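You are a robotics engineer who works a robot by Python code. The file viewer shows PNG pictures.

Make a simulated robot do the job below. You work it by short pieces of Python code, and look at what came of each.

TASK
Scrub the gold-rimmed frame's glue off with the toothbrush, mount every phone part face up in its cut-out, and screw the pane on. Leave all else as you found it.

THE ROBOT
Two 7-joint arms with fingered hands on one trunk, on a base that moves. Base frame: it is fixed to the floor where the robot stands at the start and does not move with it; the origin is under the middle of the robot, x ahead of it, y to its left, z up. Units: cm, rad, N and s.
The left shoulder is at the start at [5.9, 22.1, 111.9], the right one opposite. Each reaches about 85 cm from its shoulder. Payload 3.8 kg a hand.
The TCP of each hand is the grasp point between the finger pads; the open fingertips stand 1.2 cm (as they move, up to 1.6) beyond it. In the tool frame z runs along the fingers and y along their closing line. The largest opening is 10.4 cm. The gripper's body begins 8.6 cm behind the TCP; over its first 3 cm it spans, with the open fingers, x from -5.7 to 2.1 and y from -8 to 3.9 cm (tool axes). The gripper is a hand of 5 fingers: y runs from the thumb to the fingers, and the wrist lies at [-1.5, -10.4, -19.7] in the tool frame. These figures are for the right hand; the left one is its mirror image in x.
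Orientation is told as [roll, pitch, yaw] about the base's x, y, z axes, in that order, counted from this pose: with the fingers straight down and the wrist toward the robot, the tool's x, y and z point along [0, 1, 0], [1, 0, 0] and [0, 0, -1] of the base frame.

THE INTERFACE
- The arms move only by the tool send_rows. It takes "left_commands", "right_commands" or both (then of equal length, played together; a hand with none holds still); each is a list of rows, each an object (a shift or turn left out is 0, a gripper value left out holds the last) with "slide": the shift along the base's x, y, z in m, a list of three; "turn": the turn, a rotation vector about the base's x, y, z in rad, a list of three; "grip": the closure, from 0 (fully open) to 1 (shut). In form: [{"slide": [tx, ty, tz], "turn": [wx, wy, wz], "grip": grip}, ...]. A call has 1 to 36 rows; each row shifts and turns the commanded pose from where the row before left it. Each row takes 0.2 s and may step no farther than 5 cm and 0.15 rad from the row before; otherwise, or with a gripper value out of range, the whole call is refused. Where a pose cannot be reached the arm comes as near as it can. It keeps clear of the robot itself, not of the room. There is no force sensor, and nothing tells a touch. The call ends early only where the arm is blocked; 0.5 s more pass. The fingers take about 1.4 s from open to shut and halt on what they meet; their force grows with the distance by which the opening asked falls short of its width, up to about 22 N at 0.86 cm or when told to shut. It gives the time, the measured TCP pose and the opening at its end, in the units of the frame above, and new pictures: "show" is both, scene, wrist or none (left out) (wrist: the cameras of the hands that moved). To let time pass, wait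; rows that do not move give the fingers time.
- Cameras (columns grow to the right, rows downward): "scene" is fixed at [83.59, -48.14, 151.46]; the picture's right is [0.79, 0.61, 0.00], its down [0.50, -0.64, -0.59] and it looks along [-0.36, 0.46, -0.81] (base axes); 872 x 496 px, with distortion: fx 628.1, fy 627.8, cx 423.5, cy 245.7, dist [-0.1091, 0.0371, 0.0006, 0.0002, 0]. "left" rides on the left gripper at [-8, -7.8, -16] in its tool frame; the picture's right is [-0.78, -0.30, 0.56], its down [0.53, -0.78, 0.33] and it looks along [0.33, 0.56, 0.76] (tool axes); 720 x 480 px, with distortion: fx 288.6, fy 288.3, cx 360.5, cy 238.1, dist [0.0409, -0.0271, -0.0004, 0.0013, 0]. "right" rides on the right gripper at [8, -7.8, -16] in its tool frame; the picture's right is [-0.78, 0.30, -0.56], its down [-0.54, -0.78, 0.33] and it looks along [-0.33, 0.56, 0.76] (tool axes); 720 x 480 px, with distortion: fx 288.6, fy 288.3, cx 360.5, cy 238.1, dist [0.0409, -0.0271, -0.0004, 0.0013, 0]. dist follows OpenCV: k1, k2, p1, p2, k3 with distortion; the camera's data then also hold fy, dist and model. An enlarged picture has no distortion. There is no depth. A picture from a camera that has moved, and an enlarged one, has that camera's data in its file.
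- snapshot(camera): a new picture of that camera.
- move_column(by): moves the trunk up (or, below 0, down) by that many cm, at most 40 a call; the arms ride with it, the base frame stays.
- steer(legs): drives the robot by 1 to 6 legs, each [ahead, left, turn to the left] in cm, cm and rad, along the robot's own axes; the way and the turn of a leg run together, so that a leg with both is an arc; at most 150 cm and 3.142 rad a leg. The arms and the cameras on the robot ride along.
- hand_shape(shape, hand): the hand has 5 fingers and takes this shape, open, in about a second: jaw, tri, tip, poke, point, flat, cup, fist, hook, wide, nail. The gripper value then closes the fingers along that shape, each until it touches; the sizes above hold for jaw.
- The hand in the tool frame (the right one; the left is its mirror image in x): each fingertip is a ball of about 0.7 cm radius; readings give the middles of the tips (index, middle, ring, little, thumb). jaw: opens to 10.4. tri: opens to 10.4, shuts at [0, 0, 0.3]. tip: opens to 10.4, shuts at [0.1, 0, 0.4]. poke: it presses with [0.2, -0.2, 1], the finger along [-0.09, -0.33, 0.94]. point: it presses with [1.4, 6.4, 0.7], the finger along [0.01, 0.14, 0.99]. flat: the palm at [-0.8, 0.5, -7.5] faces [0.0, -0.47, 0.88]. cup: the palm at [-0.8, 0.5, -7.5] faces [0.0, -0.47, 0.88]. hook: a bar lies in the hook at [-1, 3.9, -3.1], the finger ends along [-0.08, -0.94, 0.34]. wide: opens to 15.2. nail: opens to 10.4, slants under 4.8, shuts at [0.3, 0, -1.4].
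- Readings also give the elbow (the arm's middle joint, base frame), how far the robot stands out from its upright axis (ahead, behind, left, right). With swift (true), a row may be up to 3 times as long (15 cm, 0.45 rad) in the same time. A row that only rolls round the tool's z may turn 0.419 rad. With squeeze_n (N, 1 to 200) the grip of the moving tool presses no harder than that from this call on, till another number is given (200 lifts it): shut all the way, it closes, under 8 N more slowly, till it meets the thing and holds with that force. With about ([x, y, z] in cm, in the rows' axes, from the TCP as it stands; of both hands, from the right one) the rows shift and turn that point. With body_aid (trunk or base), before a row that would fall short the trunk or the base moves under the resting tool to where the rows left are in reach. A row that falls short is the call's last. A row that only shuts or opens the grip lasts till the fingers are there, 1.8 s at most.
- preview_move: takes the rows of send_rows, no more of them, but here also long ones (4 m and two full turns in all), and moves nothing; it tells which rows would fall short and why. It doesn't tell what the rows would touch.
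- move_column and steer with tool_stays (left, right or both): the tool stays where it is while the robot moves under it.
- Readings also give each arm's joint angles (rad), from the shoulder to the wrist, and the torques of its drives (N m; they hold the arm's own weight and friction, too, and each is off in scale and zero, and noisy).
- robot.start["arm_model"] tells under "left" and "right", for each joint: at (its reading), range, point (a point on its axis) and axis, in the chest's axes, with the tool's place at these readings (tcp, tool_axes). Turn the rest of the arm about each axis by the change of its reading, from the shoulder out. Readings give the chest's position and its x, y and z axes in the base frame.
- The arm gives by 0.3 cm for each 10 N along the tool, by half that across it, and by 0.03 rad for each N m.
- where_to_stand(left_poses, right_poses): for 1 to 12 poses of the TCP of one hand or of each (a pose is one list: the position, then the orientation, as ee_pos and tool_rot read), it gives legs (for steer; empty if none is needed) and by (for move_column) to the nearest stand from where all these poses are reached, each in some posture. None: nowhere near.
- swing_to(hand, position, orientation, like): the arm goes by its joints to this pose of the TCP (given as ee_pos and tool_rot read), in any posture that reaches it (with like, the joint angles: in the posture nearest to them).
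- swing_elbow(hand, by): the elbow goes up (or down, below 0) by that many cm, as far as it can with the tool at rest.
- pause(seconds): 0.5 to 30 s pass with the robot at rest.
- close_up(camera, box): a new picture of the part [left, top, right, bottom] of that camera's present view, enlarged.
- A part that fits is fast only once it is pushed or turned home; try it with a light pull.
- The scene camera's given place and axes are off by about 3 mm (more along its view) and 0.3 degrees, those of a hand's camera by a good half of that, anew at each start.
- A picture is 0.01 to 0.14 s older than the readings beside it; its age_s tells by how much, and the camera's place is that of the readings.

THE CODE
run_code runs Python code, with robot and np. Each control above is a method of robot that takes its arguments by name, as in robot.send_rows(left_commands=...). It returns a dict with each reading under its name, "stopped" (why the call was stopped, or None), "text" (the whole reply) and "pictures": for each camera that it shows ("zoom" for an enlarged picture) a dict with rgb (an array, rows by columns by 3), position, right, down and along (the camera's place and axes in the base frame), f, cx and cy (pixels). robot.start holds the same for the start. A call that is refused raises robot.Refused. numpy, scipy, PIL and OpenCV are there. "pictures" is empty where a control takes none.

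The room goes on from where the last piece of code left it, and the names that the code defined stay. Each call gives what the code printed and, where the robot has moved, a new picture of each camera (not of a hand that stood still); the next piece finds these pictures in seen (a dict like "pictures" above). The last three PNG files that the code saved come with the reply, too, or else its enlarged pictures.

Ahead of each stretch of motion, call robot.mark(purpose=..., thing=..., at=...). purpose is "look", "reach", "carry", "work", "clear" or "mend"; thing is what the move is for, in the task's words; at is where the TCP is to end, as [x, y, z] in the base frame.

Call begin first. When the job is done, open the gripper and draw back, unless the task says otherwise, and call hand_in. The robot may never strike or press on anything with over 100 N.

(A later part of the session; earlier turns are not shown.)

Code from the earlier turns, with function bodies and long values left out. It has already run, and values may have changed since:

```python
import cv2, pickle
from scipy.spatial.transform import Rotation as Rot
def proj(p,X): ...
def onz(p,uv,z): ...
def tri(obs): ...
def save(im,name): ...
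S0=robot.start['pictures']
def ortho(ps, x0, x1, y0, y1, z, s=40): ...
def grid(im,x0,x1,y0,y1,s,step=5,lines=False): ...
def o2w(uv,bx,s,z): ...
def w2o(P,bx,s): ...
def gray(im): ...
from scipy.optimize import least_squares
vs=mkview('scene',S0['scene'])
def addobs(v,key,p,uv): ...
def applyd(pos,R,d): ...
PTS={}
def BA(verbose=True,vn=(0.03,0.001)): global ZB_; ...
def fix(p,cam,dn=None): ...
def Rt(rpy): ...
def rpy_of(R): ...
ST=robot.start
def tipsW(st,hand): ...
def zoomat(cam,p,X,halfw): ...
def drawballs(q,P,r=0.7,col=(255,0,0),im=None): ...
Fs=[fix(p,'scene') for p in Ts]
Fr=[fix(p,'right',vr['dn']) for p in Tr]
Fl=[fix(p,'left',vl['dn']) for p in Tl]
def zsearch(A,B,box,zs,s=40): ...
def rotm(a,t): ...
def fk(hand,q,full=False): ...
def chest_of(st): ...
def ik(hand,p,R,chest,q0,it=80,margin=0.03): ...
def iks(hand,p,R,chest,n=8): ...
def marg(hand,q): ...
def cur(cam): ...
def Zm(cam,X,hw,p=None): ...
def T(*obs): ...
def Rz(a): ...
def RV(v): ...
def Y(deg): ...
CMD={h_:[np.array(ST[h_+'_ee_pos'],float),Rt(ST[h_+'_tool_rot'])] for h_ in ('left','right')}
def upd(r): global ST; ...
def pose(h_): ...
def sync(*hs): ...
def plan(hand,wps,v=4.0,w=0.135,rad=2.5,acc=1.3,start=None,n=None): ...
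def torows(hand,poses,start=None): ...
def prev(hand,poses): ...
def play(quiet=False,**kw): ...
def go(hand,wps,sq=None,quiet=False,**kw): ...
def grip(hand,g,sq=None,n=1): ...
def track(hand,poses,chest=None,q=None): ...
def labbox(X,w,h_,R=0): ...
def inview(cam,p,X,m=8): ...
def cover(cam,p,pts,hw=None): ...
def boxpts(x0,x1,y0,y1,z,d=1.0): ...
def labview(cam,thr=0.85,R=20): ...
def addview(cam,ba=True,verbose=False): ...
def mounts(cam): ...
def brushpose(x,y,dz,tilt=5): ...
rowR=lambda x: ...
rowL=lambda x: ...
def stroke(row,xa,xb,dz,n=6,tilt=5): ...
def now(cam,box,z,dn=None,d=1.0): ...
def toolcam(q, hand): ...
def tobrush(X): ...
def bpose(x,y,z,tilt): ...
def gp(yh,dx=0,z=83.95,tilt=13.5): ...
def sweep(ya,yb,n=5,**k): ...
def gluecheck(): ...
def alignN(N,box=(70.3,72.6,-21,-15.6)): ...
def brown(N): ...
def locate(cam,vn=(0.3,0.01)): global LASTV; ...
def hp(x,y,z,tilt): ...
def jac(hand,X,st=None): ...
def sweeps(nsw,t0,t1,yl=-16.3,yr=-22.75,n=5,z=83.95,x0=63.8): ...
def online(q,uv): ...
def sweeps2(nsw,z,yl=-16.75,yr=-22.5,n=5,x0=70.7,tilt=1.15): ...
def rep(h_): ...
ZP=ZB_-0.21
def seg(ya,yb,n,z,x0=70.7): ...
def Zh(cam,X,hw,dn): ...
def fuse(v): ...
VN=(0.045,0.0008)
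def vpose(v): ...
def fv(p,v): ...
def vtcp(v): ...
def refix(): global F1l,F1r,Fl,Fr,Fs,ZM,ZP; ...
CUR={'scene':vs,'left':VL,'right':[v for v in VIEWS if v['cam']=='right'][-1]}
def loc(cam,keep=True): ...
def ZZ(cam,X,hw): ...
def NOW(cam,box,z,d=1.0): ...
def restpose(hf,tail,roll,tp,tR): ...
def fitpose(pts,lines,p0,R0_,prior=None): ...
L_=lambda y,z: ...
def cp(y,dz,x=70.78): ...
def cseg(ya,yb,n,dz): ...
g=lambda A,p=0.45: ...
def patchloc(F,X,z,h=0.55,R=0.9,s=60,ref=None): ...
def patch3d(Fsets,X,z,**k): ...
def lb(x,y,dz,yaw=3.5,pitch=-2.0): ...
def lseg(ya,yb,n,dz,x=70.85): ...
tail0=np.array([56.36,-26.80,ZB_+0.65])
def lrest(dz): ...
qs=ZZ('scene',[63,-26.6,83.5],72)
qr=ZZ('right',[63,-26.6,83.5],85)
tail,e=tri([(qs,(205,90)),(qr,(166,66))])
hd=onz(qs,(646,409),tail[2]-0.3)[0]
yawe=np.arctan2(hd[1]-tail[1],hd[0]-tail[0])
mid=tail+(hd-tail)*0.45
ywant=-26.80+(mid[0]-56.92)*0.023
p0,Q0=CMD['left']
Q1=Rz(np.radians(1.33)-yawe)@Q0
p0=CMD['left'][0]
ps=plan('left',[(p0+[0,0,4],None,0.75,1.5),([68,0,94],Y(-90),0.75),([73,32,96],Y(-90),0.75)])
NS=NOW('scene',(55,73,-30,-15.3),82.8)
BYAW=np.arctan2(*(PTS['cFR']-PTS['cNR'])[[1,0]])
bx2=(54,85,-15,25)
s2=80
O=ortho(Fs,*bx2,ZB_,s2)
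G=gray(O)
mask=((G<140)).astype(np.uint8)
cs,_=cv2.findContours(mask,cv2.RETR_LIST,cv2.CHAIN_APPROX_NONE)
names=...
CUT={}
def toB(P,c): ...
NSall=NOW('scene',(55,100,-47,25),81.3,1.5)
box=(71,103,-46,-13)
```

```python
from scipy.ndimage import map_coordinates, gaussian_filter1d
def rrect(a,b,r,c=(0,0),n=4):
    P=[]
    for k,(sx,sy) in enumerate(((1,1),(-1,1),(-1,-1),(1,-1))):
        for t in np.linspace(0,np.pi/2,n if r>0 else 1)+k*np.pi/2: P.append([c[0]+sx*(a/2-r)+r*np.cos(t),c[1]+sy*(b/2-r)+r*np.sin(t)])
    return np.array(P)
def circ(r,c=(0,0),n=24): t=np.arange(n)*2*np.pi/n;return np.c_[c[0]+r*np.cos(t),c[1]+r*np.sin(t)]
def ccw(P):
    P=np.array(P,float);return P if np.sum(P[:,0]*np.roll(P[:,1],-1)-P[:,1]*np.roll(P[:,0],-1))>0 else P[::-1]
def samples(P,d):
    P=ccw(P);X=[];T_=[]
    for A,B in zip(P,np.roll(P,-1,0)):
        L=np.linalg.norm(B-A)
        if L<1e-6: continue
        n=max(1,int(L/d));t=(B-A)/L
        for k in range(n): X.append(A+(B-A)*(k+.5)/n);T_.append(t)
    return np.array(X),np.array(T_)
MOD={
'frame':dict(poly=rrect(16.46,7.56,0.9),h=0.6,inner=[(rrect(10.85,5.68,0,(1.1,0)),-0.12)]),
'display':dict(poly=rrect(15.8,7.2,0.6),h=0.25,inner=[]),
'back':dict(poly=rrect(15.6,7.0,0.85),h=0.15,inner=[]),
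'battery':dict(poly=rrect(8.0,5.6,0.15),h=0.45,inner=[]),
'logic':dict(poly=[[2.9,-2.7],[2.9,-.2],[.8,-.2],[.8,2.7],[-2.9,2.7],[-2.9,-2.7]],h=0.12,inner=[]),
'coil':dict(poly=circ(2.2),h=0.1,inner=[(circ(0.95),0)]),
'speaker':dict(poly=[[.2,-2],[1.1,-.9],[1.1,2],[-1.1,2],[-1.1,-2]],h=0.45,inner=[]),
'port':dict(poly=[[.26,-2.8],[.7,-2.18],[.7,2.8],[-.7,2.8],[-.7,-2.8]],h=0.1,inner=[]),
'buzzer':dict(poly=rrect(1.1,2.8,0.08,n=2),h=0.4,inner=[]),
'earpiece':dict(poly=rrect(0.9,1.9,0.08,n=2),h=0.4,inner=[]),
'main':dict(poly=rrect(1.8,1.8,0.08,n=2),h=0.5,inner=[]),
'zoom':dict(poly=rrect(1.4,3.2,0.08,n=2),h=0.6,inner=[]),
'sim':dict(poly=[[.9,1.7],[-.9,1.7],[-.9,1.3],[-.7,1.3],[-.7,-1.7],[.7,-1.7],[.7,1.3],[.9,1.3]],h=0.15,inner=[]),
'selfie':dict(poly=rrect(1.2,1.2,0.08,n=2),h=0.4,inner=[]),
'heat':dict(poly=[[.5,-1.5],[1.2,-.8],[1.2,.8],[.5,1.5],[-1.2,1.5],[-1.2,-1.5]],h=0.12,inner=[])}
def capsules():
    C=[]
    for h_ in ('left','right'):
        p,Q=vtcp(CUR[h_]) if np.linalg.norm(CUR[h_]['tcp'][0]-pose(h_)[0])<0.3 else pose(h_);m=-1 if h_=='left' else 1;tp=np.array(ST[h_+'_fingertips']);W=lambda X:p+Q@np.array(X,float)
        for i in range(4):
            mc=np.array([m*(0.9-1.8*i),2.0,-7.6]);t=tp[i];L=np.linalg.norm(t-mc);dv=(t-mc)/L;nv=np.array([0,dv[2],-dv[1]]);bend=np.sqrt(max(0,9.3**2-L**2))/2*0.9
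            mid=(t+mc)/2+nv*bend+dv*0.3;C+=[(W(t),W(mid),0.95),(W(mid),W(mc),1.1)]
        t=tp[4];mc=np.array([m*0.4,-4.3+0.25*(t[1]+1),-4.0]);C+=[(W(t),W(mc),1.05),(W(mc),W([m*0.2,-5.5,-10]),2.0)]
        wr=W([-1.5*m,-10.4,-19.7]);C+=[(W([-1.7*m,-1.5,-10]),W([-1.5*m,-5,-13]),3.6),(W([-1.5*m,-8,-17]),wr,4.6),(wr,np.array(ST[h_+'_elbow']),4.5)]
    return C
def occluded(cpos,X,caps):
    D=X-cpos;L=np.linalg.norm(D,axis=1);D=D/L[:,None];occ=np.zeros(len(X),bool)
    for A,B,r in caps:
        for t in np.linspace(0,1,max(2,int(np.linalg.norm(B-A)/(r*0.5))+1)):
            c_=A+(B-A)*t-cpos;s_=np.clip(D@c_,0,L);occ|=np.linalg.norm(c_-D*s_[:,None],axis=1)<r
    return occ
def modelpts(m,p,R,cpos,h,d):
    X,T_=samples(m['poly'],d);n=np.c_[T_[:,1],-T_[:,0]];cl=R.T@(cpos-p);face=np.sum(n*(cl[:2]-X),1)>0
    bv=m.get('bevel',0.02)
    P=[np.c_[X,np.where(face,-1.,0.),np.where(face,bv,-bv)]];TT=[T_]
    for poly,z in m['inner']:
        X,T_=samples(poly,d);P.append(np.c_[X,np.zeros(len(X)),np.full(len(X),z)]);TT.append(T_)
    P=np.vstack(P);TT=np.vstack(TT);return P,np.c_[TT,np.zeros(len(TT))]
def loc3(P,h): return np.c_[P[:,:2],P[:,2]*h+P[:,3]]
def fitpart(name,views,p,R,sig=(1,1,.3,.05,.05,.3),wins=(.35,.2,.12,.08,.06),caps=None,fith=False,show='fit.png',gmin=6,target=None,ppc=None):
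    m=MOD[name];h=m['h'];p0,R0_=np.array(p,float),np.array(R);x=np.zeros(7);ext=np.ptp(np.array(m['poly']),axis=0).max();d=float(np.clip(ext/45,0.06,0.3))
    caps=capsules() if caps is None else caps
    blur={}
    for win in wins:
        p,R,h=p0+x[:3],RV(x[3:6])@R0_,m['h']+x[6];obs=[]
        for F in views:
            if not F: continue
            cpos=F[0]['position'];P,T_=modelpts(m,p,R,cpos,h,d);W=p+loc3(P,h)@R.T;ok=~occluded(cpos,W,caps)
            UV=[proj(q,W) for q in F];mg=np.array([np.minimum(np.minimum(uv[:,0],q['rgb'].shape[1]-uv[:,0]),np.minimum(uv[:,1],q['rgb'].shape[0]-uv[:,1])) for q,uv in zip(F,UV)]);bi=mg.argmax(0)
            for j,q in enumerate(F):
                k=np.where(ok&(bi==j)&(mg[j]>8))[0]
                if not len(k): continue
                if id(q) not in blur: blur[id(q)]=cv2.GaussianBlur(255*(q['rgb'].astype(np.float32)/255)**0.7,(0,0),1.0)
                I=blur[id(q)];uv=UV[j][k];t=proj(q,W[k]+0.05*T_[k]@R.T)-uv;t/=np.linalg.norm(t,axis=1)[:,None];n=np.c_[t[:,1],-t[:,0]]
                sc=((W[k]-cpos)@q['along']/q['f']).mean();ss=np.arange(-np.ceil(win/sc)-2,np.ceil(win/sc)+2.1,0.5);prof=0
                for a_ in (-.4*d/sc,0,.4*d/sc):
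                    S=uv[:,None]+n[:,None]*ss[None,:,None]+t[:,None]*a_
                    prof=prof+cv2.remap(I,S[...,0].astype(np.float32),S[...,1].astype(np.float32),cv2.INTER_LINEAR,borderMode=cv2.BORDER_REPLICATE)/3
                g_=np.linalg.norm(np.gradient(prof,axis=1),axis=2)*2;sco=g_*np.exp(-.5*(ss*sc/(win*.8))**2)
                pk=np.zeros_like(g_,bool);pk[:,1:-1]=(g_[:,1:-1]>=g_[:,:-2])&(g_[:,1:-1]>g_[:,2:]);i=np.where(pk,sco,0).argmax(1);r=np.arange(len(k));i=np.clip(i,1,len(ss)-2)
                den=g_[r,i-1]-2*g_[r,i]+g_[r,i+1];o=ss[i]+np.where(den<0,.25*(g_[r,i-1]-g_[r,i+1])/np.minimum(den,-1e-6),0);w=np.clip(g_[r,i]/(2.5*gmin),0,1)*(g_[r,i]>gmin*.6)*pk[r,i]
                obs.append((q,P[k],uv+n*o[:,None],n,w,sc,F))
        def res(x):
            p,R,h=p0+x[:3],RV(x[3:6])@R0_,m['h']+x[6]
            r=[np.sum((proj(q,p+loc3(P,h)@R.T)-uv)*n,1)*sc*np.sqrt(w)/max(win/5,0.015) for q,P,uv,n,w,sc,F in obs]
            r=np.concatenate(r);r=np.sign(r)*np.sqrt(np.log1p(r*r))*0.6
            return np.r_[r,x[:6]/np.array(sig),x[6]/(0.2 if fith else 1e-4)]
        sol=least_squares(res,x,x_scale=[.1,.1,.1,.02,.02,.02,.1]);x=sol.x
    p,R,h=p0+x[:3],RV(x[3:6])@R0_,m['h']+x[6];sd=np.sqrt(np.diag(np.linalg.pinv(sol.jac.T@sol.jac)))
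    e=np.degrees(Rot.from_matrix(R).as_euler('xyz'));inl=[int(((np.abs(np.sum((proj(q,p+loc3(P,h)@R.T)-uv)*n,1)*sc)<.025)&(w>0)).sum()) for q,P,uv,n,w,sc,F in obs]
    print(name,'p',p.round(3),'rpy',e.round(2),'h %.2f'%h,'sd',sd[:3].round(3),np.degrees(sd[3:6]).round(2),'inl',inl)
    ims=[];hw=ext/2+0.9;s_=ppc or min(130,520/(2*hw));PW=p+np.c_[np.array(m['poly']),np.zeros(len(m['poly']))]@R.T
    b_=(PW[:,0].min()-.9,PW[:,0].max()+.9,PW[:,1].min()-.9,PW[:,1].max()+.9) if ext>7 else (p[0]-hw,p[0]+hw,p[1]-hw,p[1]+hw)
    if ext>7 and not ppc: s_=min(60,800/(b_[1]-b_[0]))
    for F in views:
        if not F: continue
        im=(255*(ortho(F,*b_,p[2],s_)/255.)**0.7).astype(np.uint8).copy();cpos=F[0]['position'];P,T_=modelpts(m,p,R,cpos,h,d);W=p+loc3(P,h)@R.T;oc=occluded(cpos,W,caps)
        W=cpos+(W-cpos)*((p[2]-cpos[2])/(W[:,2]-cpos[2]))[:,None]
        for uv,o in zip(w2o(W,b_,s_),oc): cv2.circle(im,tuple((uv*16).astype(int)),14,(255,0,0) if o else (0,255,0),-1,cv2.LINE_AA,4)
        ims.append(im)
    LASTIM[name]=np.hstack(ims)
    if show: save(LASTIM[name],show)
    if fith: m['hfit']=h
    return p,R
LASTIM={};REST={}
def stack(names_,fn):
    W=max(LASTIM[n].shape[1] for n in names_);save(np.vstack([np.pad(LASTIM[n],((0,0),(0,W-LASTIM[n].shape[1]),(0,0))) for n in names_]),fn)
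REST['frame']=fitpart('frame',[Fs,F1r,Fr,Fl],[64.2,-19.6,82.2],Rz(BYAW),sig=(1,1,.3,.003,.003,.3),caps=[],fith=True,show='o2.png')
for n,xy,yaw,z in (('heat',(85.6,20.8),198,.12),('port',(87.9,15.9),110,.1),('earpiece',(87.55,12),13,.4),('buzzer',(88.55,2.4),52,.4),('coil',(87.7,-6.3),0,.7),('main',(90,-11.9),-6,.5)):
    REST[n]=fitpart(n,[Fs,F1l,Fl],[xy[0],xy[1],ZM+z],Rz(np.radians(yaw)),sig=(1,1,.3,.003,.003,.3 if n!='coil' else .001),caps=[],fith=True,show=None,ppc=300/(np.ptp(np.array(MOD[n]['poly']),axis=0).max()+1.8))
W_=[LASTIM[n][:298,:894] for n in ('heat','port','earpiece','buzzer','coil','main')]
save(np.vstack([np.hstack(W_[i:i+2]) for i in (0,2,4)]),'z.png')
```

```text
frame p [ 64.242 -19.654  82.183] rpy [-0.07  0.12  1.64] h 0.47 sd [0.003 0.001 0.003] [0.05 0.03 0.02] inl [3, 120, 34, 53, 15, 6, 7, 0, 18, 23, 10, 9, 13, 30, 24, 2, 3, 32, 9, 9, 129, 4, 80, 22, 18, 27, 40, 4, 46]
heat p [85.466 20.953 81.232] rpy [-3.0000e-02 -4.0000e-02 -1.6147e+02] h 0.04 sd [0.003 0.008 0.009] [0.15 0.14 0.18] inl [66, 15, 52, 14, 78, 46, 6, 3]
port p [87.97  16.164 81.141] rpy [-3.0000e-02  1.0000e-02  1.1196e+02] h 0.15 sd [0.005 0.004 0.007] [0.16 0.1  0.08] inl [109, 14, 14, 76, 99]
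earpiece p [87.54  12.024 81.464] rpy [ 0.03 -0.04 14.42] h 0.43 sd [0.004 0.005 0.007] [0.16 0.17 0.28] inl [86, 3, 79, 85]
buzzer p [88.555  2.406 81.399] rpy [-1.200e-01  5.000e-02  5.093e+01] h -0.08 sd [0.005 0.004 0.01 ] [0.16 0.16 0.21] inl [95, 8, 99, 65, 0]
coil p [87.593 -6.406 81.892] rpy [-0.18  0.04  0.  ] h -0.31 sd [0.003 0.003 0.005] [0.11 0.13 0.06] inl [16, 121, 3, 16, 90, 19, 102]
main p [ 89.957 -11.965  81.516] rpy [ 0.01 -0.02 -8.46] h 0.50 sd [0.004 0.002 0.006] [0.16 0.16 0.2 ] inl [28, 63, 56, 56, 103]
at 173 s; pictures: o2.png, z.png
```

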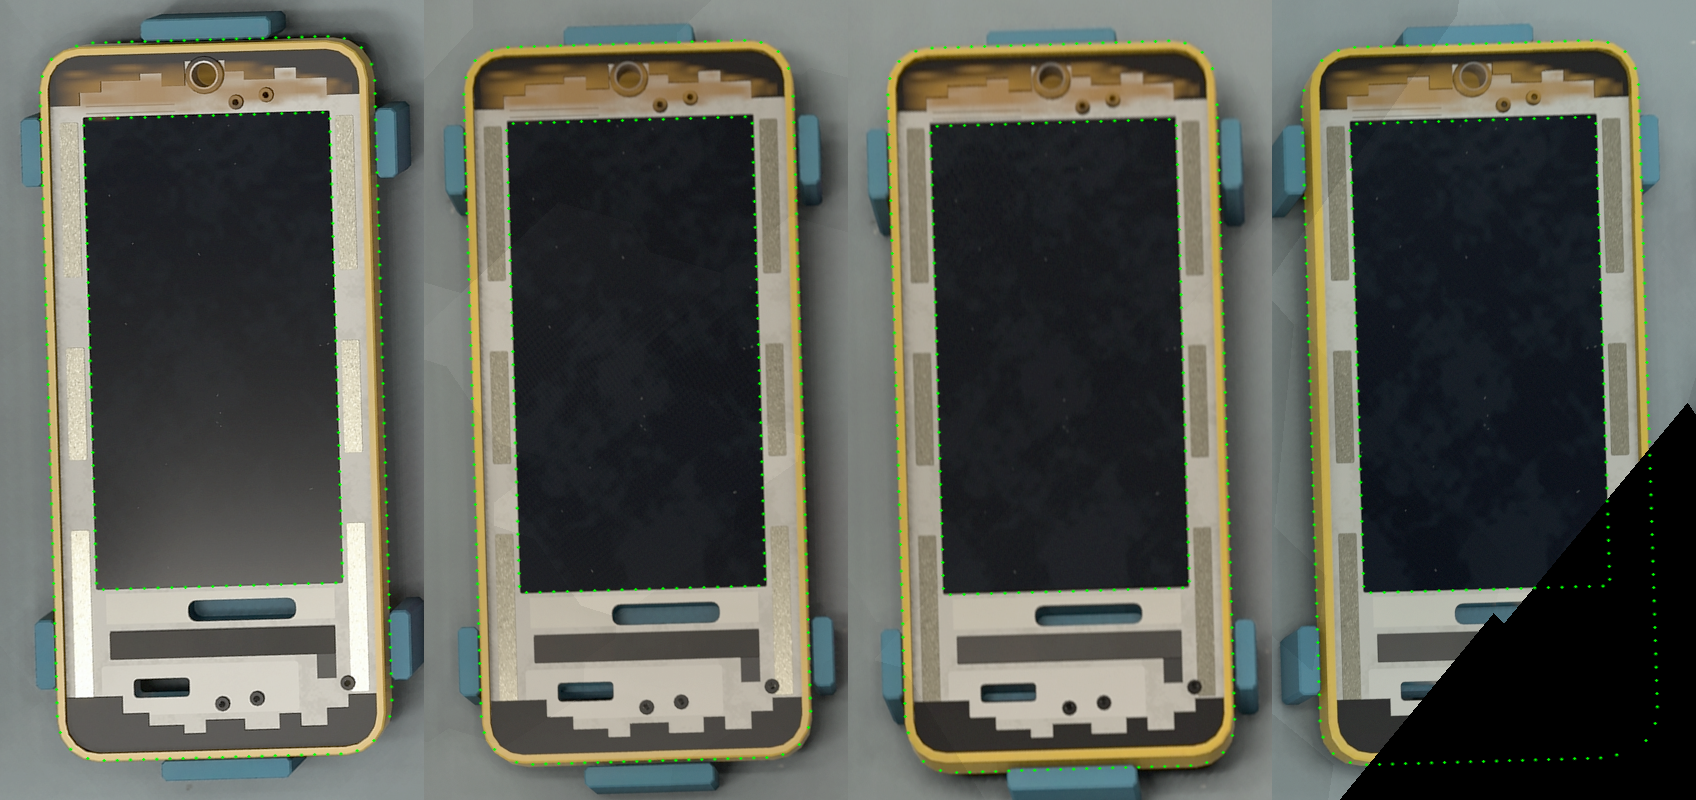

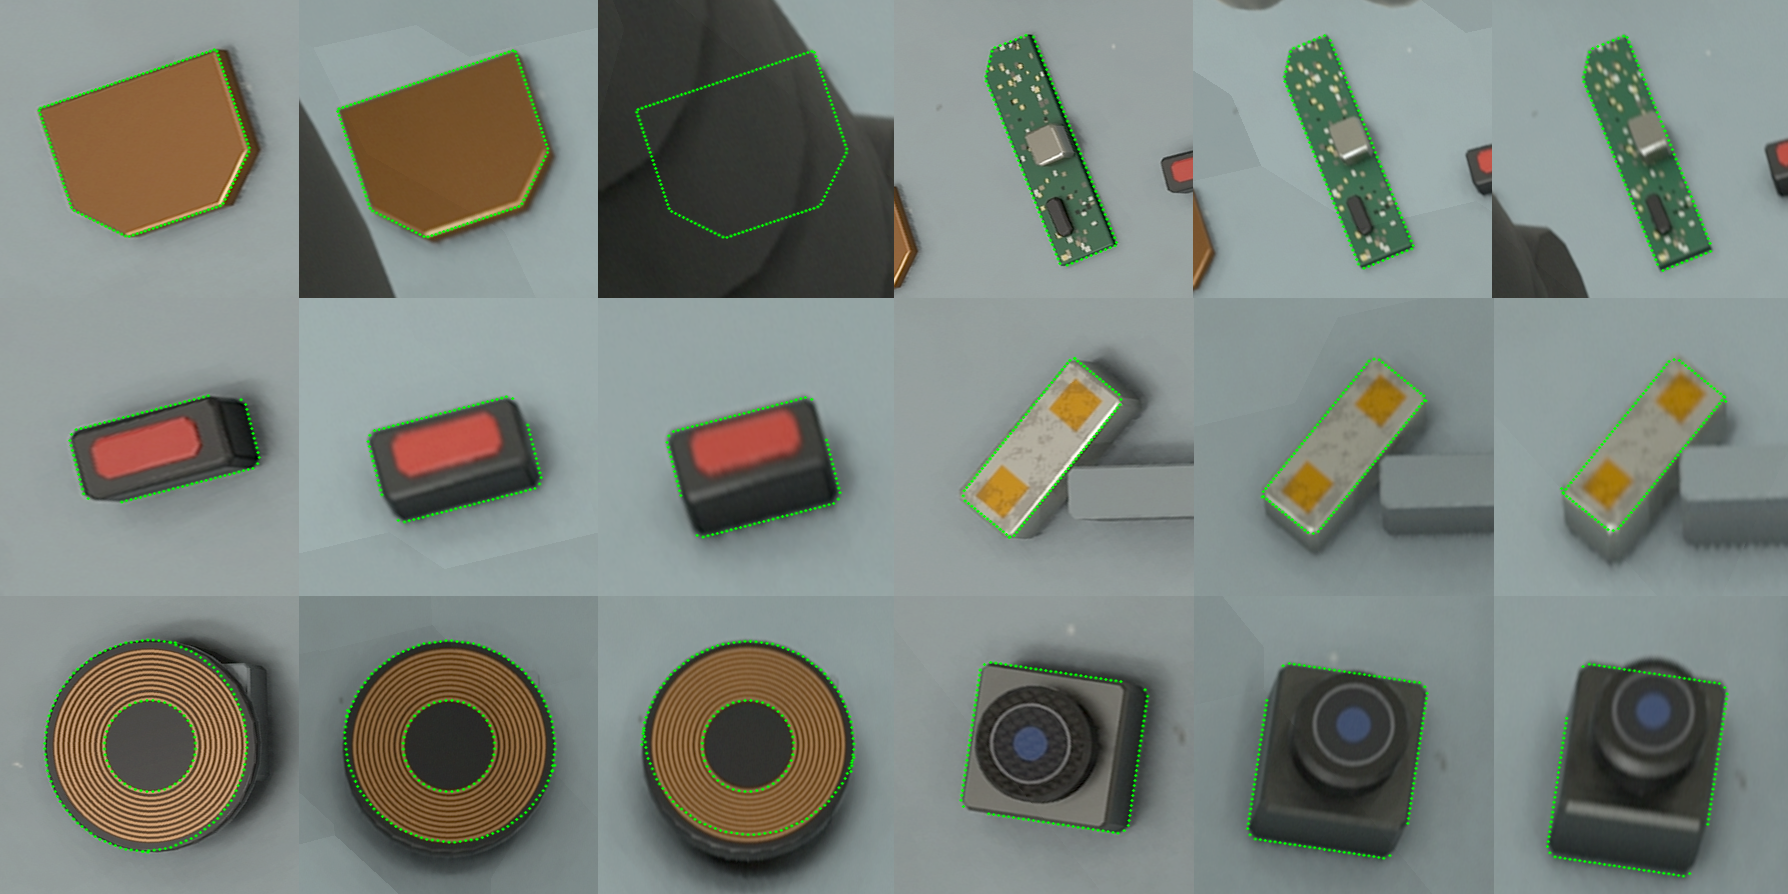

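```python
ZM=81.02
MOD['frame']['h']=0.52
def VIEW(cam,p,ext,z=None):
    r=ext/2+0.6
    bx_=(p[0]-r,p[0]+r,p[1]-r,p[1]+r) if ext<8 else (p[0]-r,p[0]+r,p[1]-4.6,p[1]+4.6)
    pc=cur(cam);pts=boxpts(*bx_,p[2],0.8)
    hw=None
    if cam!='scene': hw=max(60,min(110,1300/np.linalg.norm(np.array(p)-pc['position'])))
    return [fv(q,CUR[cam]) for q in cover(cam,pc,pts,hw)]
def see(name,p,R,cams=('scene','right','left'),**k):
    ext=np.ptp(np.array(MOD[name]['poly']),axis=0).max()
    return fitpart(name,[VIEW(c_,p,ext) for c_ in cams],p,R,**k)
def yawof(R): return np.arctan2(R[1,0],R[0,0])
FLAT=(1,1,.1,.003,.003,.3)
fp,fR=see('frame',*REST['frame'],sig=FLAT,show=None)
gp_=fp+fR@np.array([-1.3,0,0]);gp_[2]=82.18+0.15+0.35;Qg=Rz(yawof(fR))@Y(90)
g_open=1-8.7/10.3
robot.mark(purpose='reach',thing='frame',at=gp_.tolist())
OFFR=np.array([0.0,0.0,0.22])
go('right',[(gp_+[0,-2,6],Qg,g_open),(gp_+[0,0,1.9]+OFFR,Qg,g_open,1.5)])
tp,tR=loc('right');print(ST['right_fingertips'])
```

```text
frame p [ 64.269 -19.648  82.069] rpy [-0.08  0.11  1.33] h 0.52 sd [0.01  0.016 0.039] [0.11 0.12 0.06] inl [5, 9, 18, 15, 25, 52, 28, 23, 23, 32]
right t 175.7 pos [ 63.03 -19.76  84.69] err [ 0.06 -0.08 -0.11] [ 0.009  0.008 -0.004] open 8.63 q [ 1.61  1.11 -1.62  1.74  2.08 -1.09 -1.16] elb [36.77, -46.73, 109.52] tau [14.18, -0.06, 11.44, 1.56, 0.69, 0.57, -0.05]
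right 15 labels, mean off [0.044 0.022 0.   ] sd [0.009 0.009 0.   ]
  right tcp [ 62.95 -19.69  84.71] vs cmd [-0.02 -0.01 -0.09] dn [-0.027 -0.035 -0.017  0.    -0.    -0.001]
[[0.85, 5.04, 0.44], [-0.95, 5.09, 0.39], [-2.52, -0.71, -5.57], [-3.65, -0.77, -6.23], [-0.01, -5.07, 0.34]]
at 176 s; pictures: scene, right, 1283_zoom.png, 1284_zoom.png, 1285_zoom.png
```

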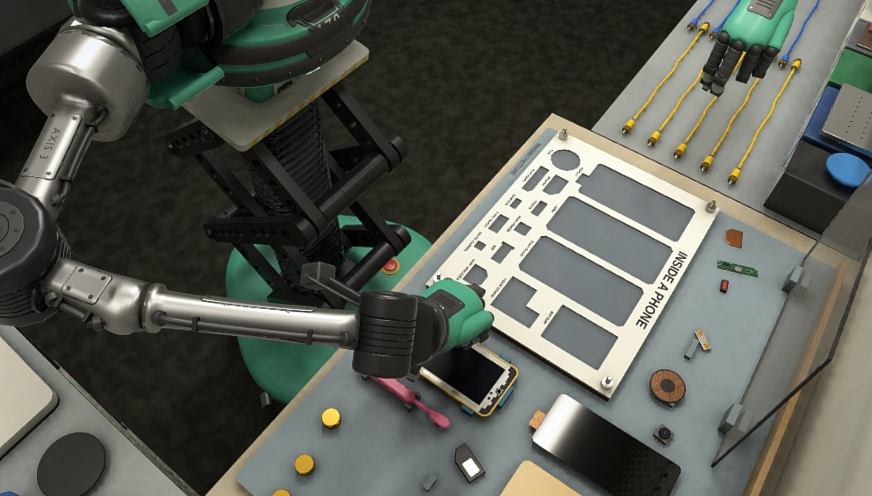

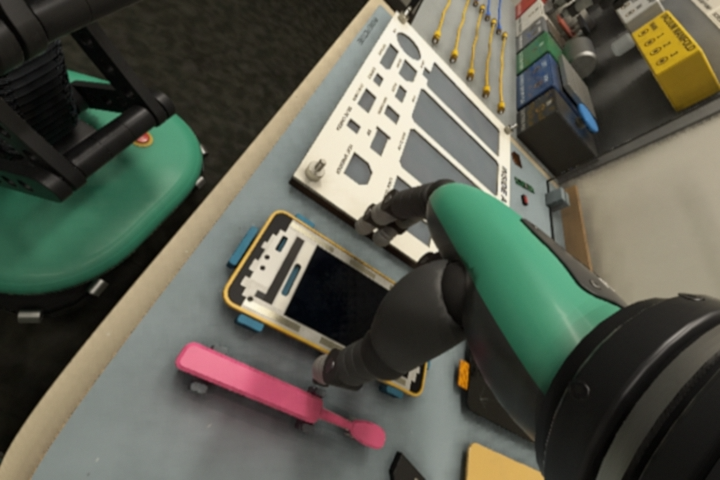

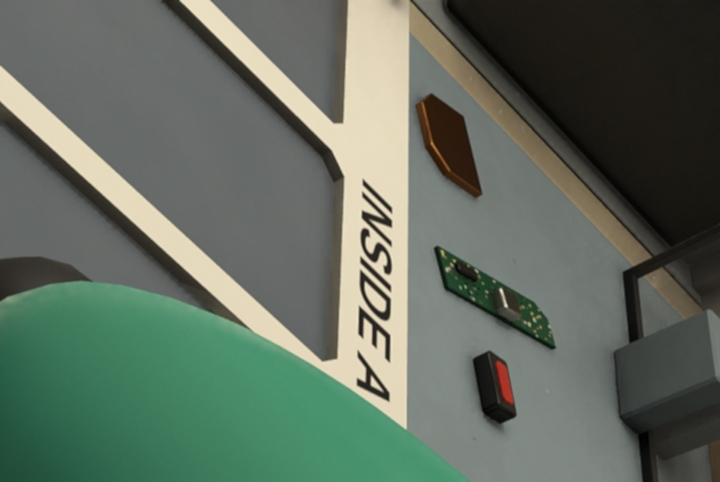

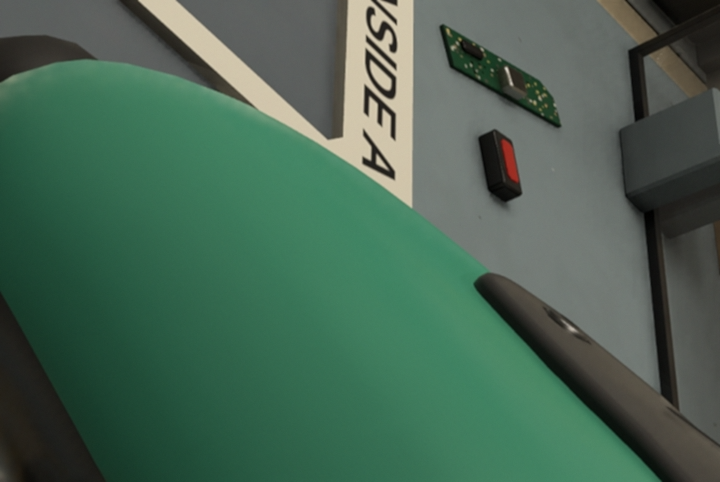

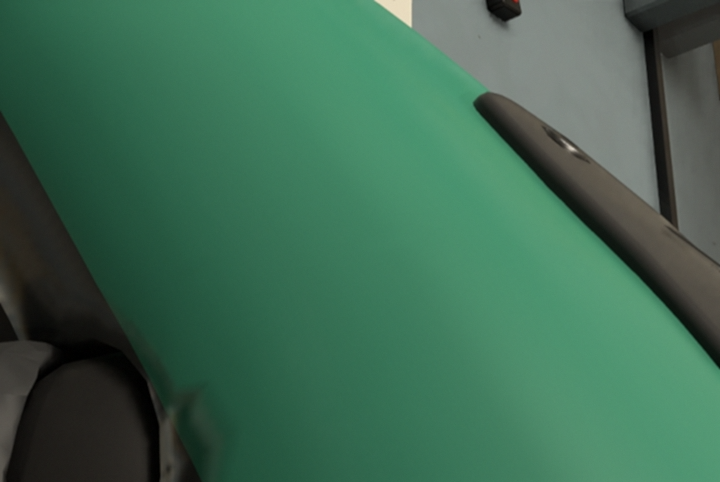

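```python
fp,fR=see('frame',REST['frame'][0],fR,sig=FLAT)
```

```text
frame p [ 64.309 -19.694  82.193] rpy [-0.22  0.07  1.28] h 0.52 sd [0.005 0.009 0.021] [0.12 0.13 0.07] inl [9, 17, 23, 22, 24, 4, 7, 9, 9, 6, 4, 12, 7, 18, 7, 4, 9, 5, 31, 4]
at 176 s; pictures: fit.png
```

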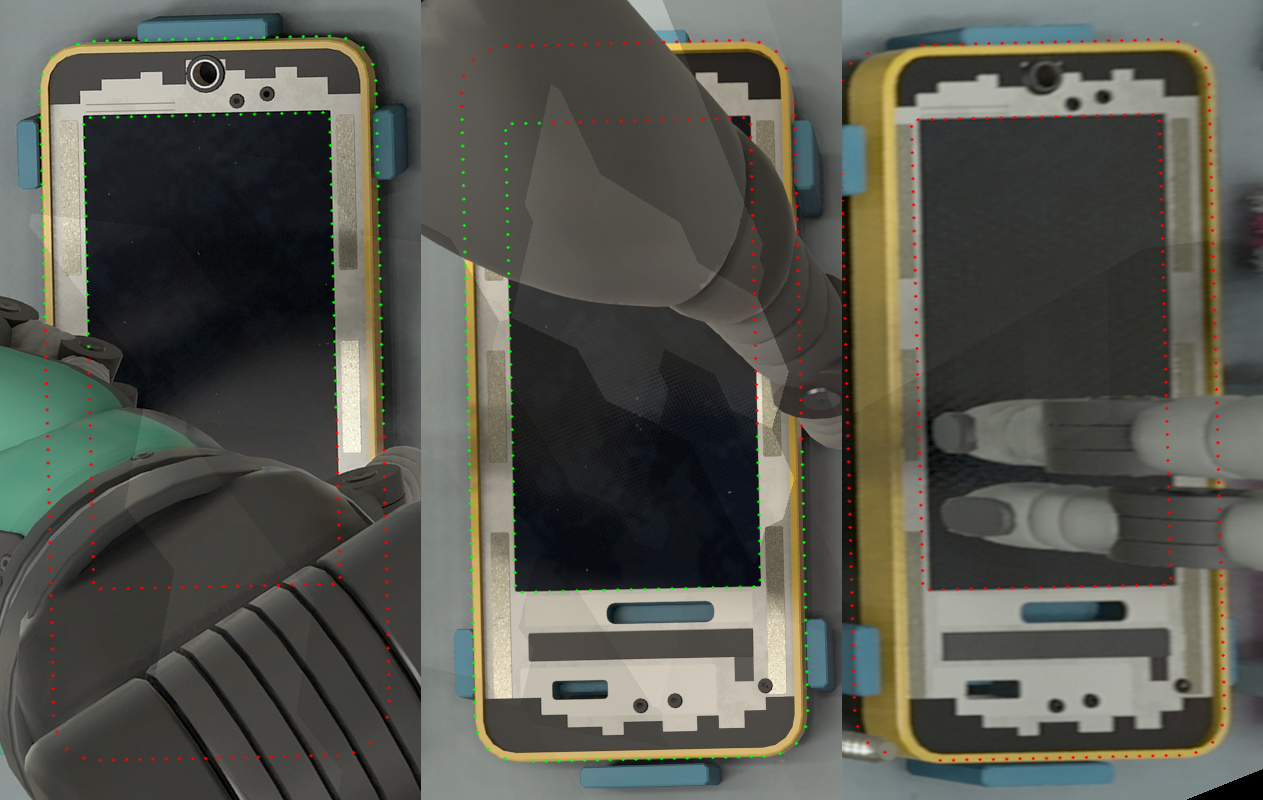

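```python
HM=np.array([(428,183),(470,180),(600,295),(720,285),(720,480),(535,480),(535,400),(462,338),(395,366),(366,335),(383,282),(425,255)],np.float32)
def occluded(cpos,X,caps):
    D=X-cpos;L=np.linalg.norm(D,axis=1);D=D/L[:,None];occ=np.zeros(len(X),bool)
    for A,B,r in caps:
        for t in np.linspace(0,1,max(2,int(np.linalg.norm(B-A)/(r*0.5))+1)):
            c_=A+(B-A)*t-cpos
            if np.linalg.norm(c_)<2.6*r: continue
            s_=np.clip(D@c_,0,L);occ|=np.linalg.norm(c_-D*s_[:,None],axis=1)<r
    for h_ in ('left','right'):
        pos,R=vpose(CUR[h_])
        if caps and np.linalg.norm(pos-cpos)<0.01:
            uv=proj(fv(S0[h_],CUR[h_]),X)
            if h_=='left': uv[:,0]=720-uv[:,0]
            occ|=np.array([cv2.pointPolygonTest(HM,(float(u),float(v)),False)>0 for u,v in uv])
    return occ
MOD['frame']['h']=0.44
go('right',[(gp_+[0.03,-0.02,0.12],Qg,g_open,0.8)])
grip('right',1.0,sq=7,n=2)
tp,tR=loc('right')
def hold(hand,name,p,R):
    tp,tR=vtcp(CUR[hand]);INH[hand]=(name,tR.T@(p-tp),tR.T@R)
def partnow(hand):
    tp,tR=vtcp(CUR[hand]);_,a_,B=INH[hand];return tp+tR@a_,tR@B
def handfor(hand,p,R):
    _,a_,B=INH[hand];Q=R@B.T;return p-Q@a_,Q
INH={}
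hold('right','frame',fp,fR)
def cutpose(name,dz,tilt=0.,dx=0.,dy=0.,h=None,flip=0,roll=0.):
    """pose of the part's top centre with its bottom centre dz over the board's top"""
    R=Rz(BYAW)@RV([0,np.radians(tilt),0])@RV([np.radians(roll),0,0])@Rz(np.radians(flip));c_=CUT[name]['c']+Rz(BYAW)@np.array([dx+CUT[name].get('dx',0),dy,dz])
    return c_+R@np.array([0,0,MOD[name]['H'] if h is None else h]),R
MOD['frame']['H']=0.56
pT,RT=cutpose('frame',0.75,3.0);ph,Qh=handfor('right',pT,RT)
robot.mark(purpose='carry',thing='frame',at=handfor('right',*cutpose('frame',0.15,3.0))[0].tolist())
p0=CMD['right'][0]
ps=plan('right',[(p0+[0,0,3.5],None,1,1.2),(ph+[0,-1,2.8],Qh,1,3.5),(ph+[0,0,0.15],Qh,1,1)]);print(prev('right',ps))
play(right=ps);tp,tR=loc('right')
pp,pR=see('frame',*partnow('right'),sig=(.5,.5,.5,.1,.1,.1));print(pT,ST['right_fingertips'])
```

```text
right t 176.8 pos [ 63.08 -19.87  82.63] err [ 0.08 -0.17 -0.17] [ 0.009  0.008 -0.004] open 8.63 q [ 1.57  1.09 -1.62  1.71  2.07 -1.06 -1.18] elb [37.33, -46.7, 109.09] tau [15.21, -0.01, 11.51, 0.94, 0.8, 0.3, 0.04]
right t 178.5 pos [ 63.06 -19.8   82.71] err [ 0.06 -0.1  -0.09] [ 0.006  0.006 -0.002] open 6.78 q [ 1.57  1.09 -1.62  1.71  2.07 -1.06 -1.18] elb [37.33, -46.7, 109.09] tau [13.95, 0.41, 10.6, 1.69, 0.64, 0.42, 0.01]
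tips [[0.88, 4.26, 0.37], [-0.9, 4.29, 0.42], [-2.5, -0.7, -6.14], [-3.62, -0.76, -6.79], [-0.01, -4.22, 0.33]]
right 16 labels, mean off [0.048 0.272 0.   ] sd [0.03  0.064 0.   ]
  right tcp [ 63.03 -19.71  82.73] vs cmd [ 0.03 -0.02 -0.07] dn [-0.048 -0.007  0.017 -0.     0.001 -0.   ]
every row is in reach
right t 182.2 pos [69.93  8.54 83.97] err [-0.08 -0.02 -0.39] [0.004 0.003 0.003] open 0.0 q [ 1.62  0.22 -1.63  1.11  2.04 -1.   -0.88] elb [50.05, -25.8, 108.16] tau [20.41, -0.45, 10.51, 1.26, 0.61, 0.77, 0.07]
right 12 labels, mean off [-0.097  0.014  0.   ] sd [0.015 0.021 0.   ]
  right tcp [70.    8.52 84.04] vs cmd [-0.01 -0.03 -0.32] dn [ 0.06   0.018  0.01  -0.001  0.001  0.   ]
frame p [71.247  8.461 83.348] rpy [10.13  3.73  3.64] h 0.44 sd [0.007 0.008 0.009] [0.16 0.09 0.07] inl [0, 16, 17, 1, 6, 0, 8, 1, 0, 7, 0, 8, 0, 0, 0, 1, 6, 0, 0, 5, 0, 1, 2, 2, 0]
[71.26075553  8.58362982 83.60933565] [[0.81, 0.17, 0.44], [-0.92, 0.42, 0.44], [-2.47, -0.67, -6.2], [-3.65, -0.7, -6.78], [-0.1, -0.49, 0.32]]
at 196 s; pictures: scene, right, fit.png
```

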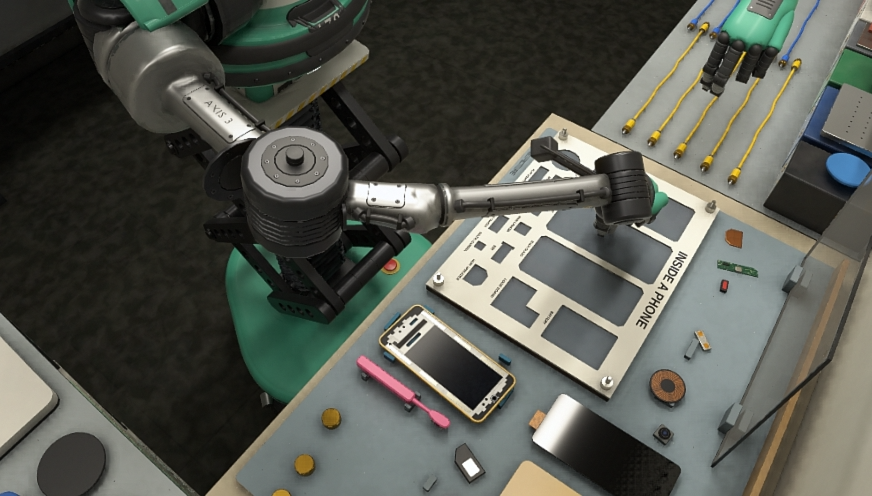

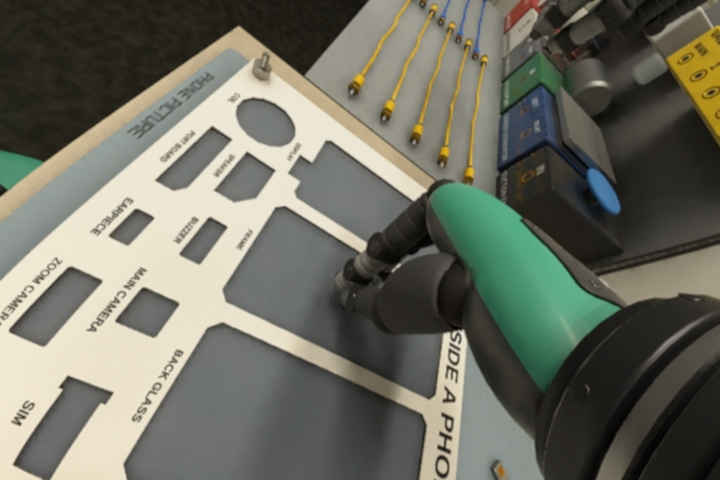

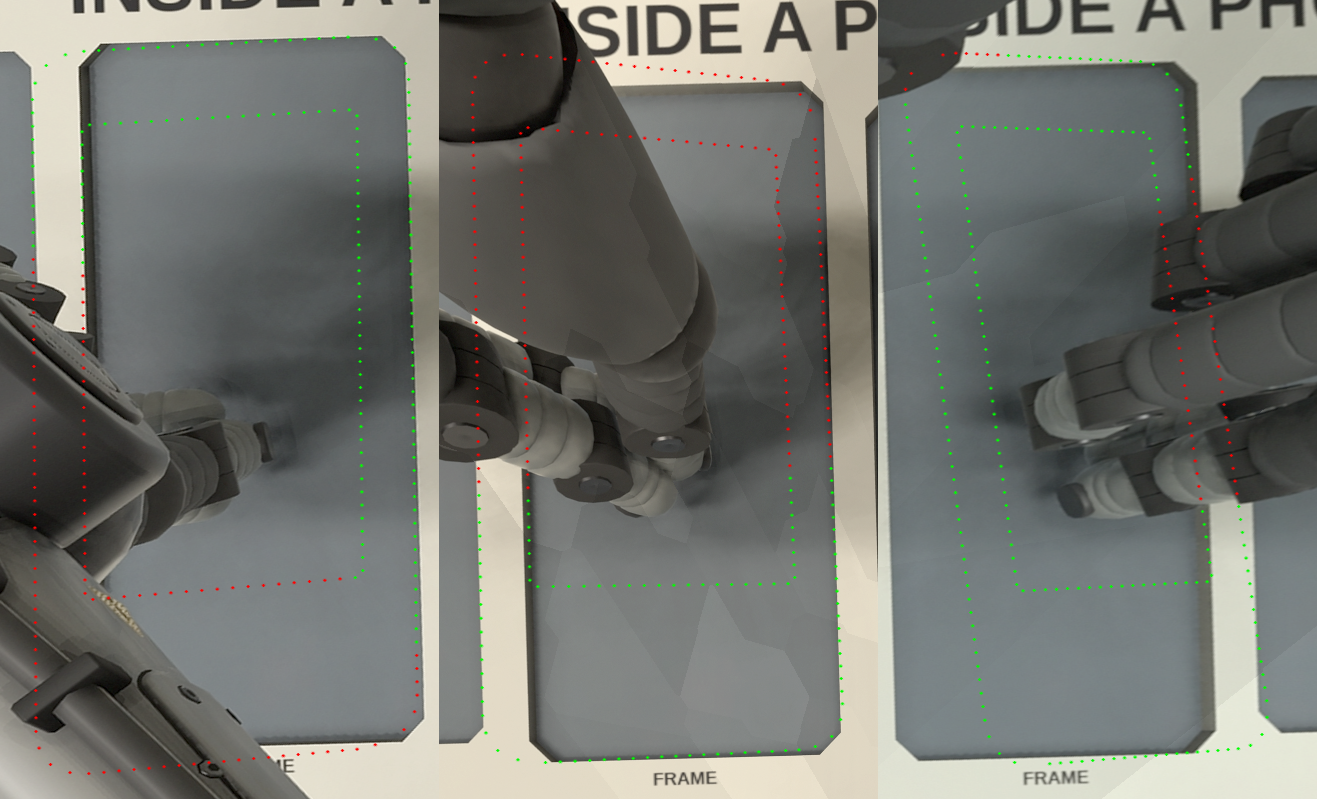

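```python
NS=VIEW('scene',fp,16.5)
c1=onz(fv(cur('scene'),vs),[(435,323),(405,353),(476,403),(504,372)],82.25);print(c1.round(1))
A=[patch3d([NS,VIEW('left',fp,16.5)],X,ZP,R=2.0) for X in ((70.7,-16.7),(60.0,-22.5),(57.0,-19.6),(71.5,-19.6))];print(A)
save(grid(ortho(NS,54,74,-27,-14,82.2,40),54,74,-27,-14,40,1),'o2.png')
```

```text
[[ 60.3 -16.9  82.2]
 [ 59.9 -22.5  82.2]
 [ 70.5 -22.4  82.2]
 [ 70.9 -17.2  82.2]]
[(array([ 71.13, -17.89,  82.4 ]), [(0.02, 0.9), (0.02, 0.81)]), (array([ 59.09, -22.5 ,  81.87]), [(0.74, 0.97), (0.74, 0.73)]), (array([ 57.22, -19.51,  82.14]), [(0.02, 0.91), (0.02, 0.89)]), None]
at 224 s; pictures: o2.png
```

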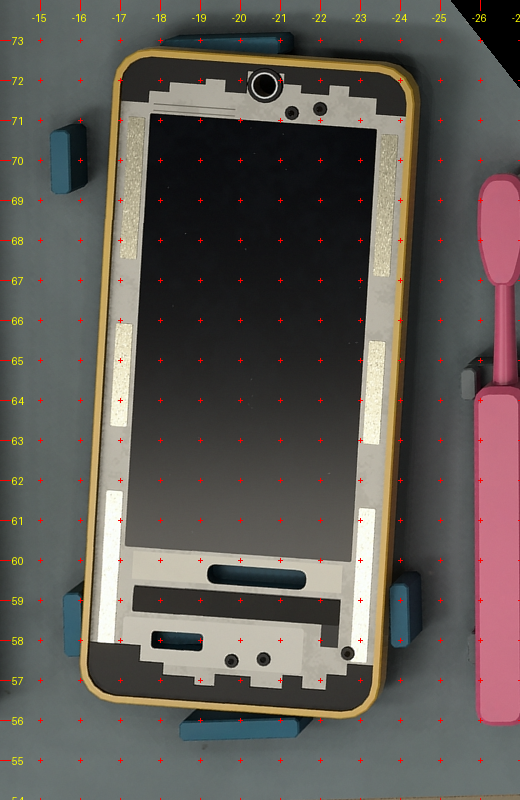

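```python
robot.mark(purpose='mend',thing='frame',at=[63.0,-20.1,82.5])
Qg=Rz(np.radians(-3.2))@Y(90)
go('right',[([69,5,87],None,0.7),([63.0,-19,87.5],Qg,g_open),([63.0,-20.1,85.2],Qg,g_open,1.5)],sq=200)
tp,tR=loc('right')
fp,fR=see('frame',[64.5,-20.25,82.35],Rz(np.radians(-3.2))@RV([0,-0.025,0]),sig=(1,1,.5,.05,.05,.1))
```

```text
right t 227.1 pos [ 63.   -20.3   85.06] err [ 0.   -0.2  -0.14] [ 0.006  0.009 -0.001] open 8.95 q [ 1.63  1.14 -1.63  1.76  2.07 -1.05 -1.09] elb [36.17, -47.6, 109.91] tau [14.09, -0.45, 11.28, 0.93, 0.67, 0.44, 0.06]
right 16 labels, mean off [-0.03  0.23  0.  ] sd [0.031 0.046 0.   ]
  right tcp [ 63.03 -20.31  85.06] vs cmd [ 0.03 -0.21 -0.14] dn [-0.013  0.07  -0.019 -0.     0.001 -0.001]
frame p [ 64.426 -20.234  82.398] rpy [-1.06 -1.13 -3.87] h 0.44 sd [0.003 0.002 0.003] [0.04 0.03 0.03] inl [6, 27, 20, 21, 36, 6, 8, 10, 4, 8, 12, 5, 11, 6, 22, 2, 13, 4, 1, 18, 0, 11, 0, 51, 20, 47]
at 227 s; pictures: scene, right, fit.png
```

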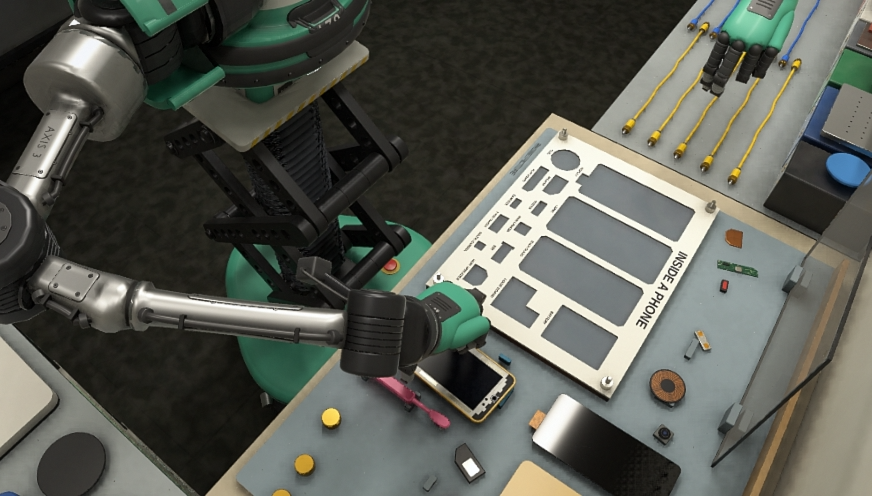

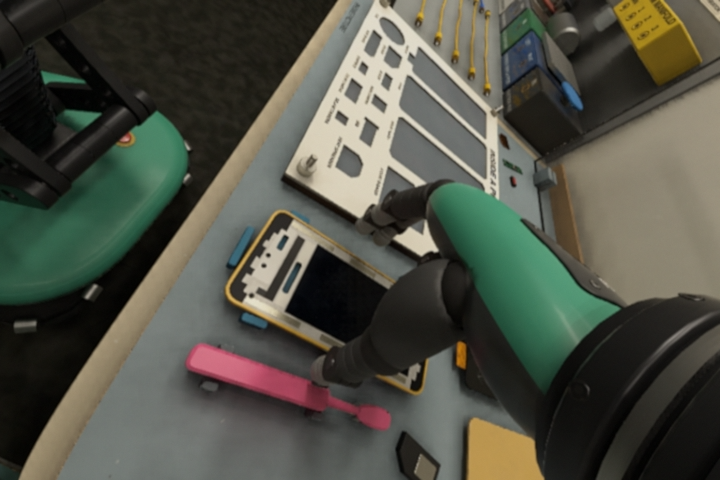

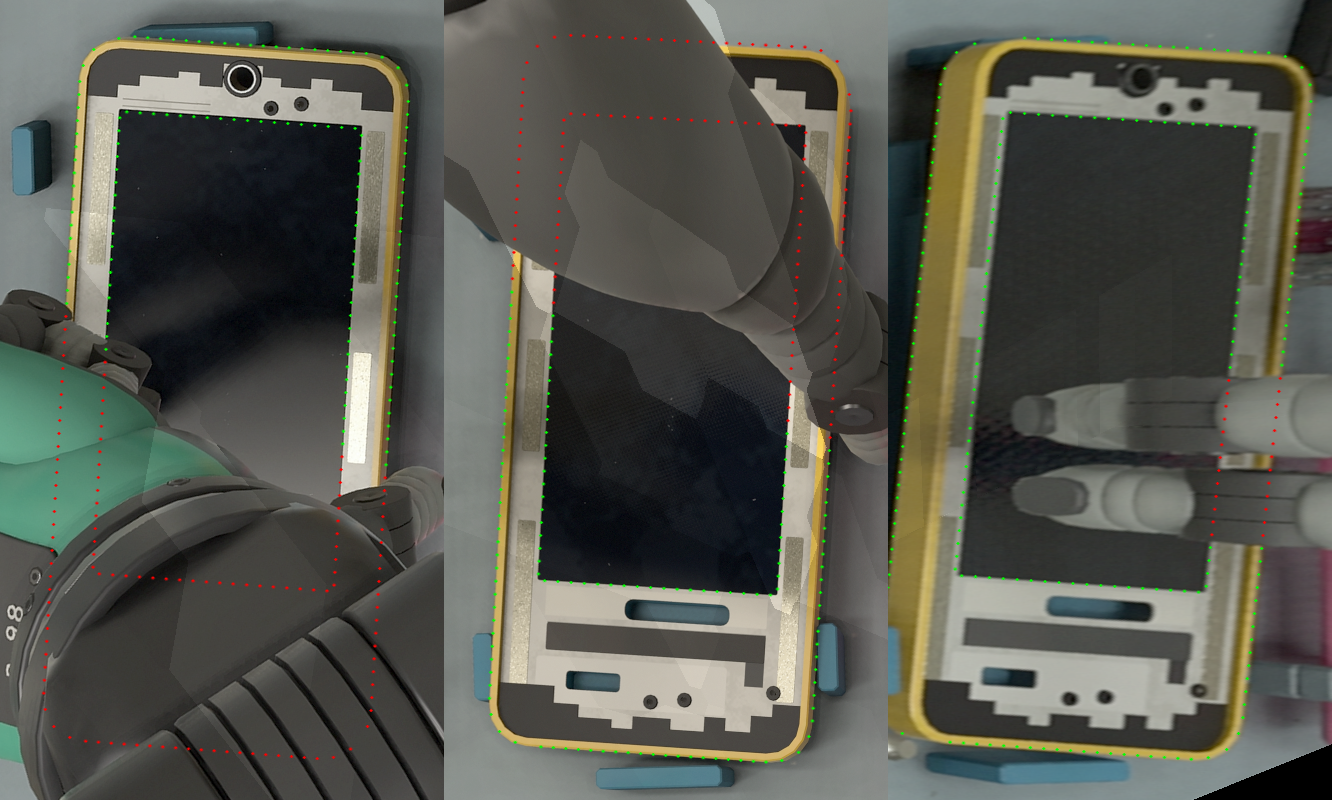

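```python
gp_=fp+fR@np.array([-1.4,0.08,0]);gp_[2]=82.40;Qg=fR@Y(90)
g_open=1-8.3/10.3
off=CMD['right'][0]-tp
go('right',[(gp_+off+[0,0,1.6],Qg,g_open,0.8),(gp_+off,Qg,g_open,0.7)],rad=0.4)
grip('right',1.0,sq=10,n=2)
tp,tR=loc('right');hold('right','frame',fp,fR)
p0=CMD['right'][0]
robot.mark(purpose='carry',thing='frame',at=[70,8.55,83.6])
go('right',[(p0+[0,0,2.8],None,1,1.0)])
tp,tR=loc('right')
pp,pR=see('frame',*partnow('right'),sig=(.5,.5,.5,.1,.1,.1),show='fit.png',ppc=25);hold('right','frame',pp,pR);print(INH['right'][1].round(2),ST['right_fingertips'])
```

```text
right t 228.5 pos [ 63.03 -19.97  82.28] err [ 0.03 -0.12 -0.26] [0.004 0.01  0.005] open 8.44 q [ 1.59  1.13 -1.65  1.77  2.01 -0.99 -1.08] elb [36.54, -47.53, 109.05] tau [14.73, 0.1, 11.73, 1.18, 0.76, 0.4, -0.07]
right t 230.0 pos [ 63.05 -19.99  82.3 ] err [ 0.05 -0.14 -0.24] [0.004 0.01  0.005] open 7.05 q [ 1.59  1.13 -1.65  1.77  2.01 -0.99 -1.08] elb [36.54, -47.53, 109.05] tau [14.14, -0.25, 11.7, 1.26, 0.72, 0.56, 0.02]
tips [[0.73, 4.29, 0.42], [-0.93, 4.27, 0.42], [-2.47, -0.71, -6.09], [-3.6, -0.82, -6.53], [0.06, -4.34, 0.28]]
right 16 labels, mean off [-0.003  0.27   0.   ] sd [0.024 0.035 0.   ]
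  right tcp [ 63.   -19.96  82.37] vs cmd [ 0.   -0.11 -0.17] dn [-0.04   0.032 -0.026 -0.001  0.001 -0.001]
right t 231.2 pos [ 62.94 -19.98  85.12] err [-0.06 -0.13 -0.22] [0.004 0.008 0.005] open 7.05 q [ 1.65  1.14 -1.65  1.79  2.03 -1.03 -1.05] elb [36.13, -47.42, 110.31] tau [14.54, -0.46, 11.75, 1.24, 0.72, 0.47, 0.08]
right 16 labels, mean off [-0.013  0.251  0.   ] sd [0.05  0.058 0.   ]
  right tcp [ 62.99 -19.97  85.14] vs cmd [-0.01 -0.13 -0.2 ] dn [ 0.011  0.042  0.048 -0.001  0.    -0.   ]
frame p [ 64.481 -19.98   85.113] rpy [-0.22 -0.98 -1.96] h 0.44 sd [0.003 0.003 0.004] [0.06 0.04 0.03] inl [13, 9, 25, 17, 27, 13, 5, 8, 6, 7, 9, 9, 7, 9, 11, 16, 6, 15, 7, 0, 12, 43, 38]
[-1.49  0.09  0.04] [[0.73, 4.29, 0.42], [-0.93, 4.27, 0.42], [-2.6, -0.35, -6.59], [-3.7, -0.49, -7.11], [-0.04, -4.18, 0.32]]
at 231 s; pictures: scene, right, fit.png
```

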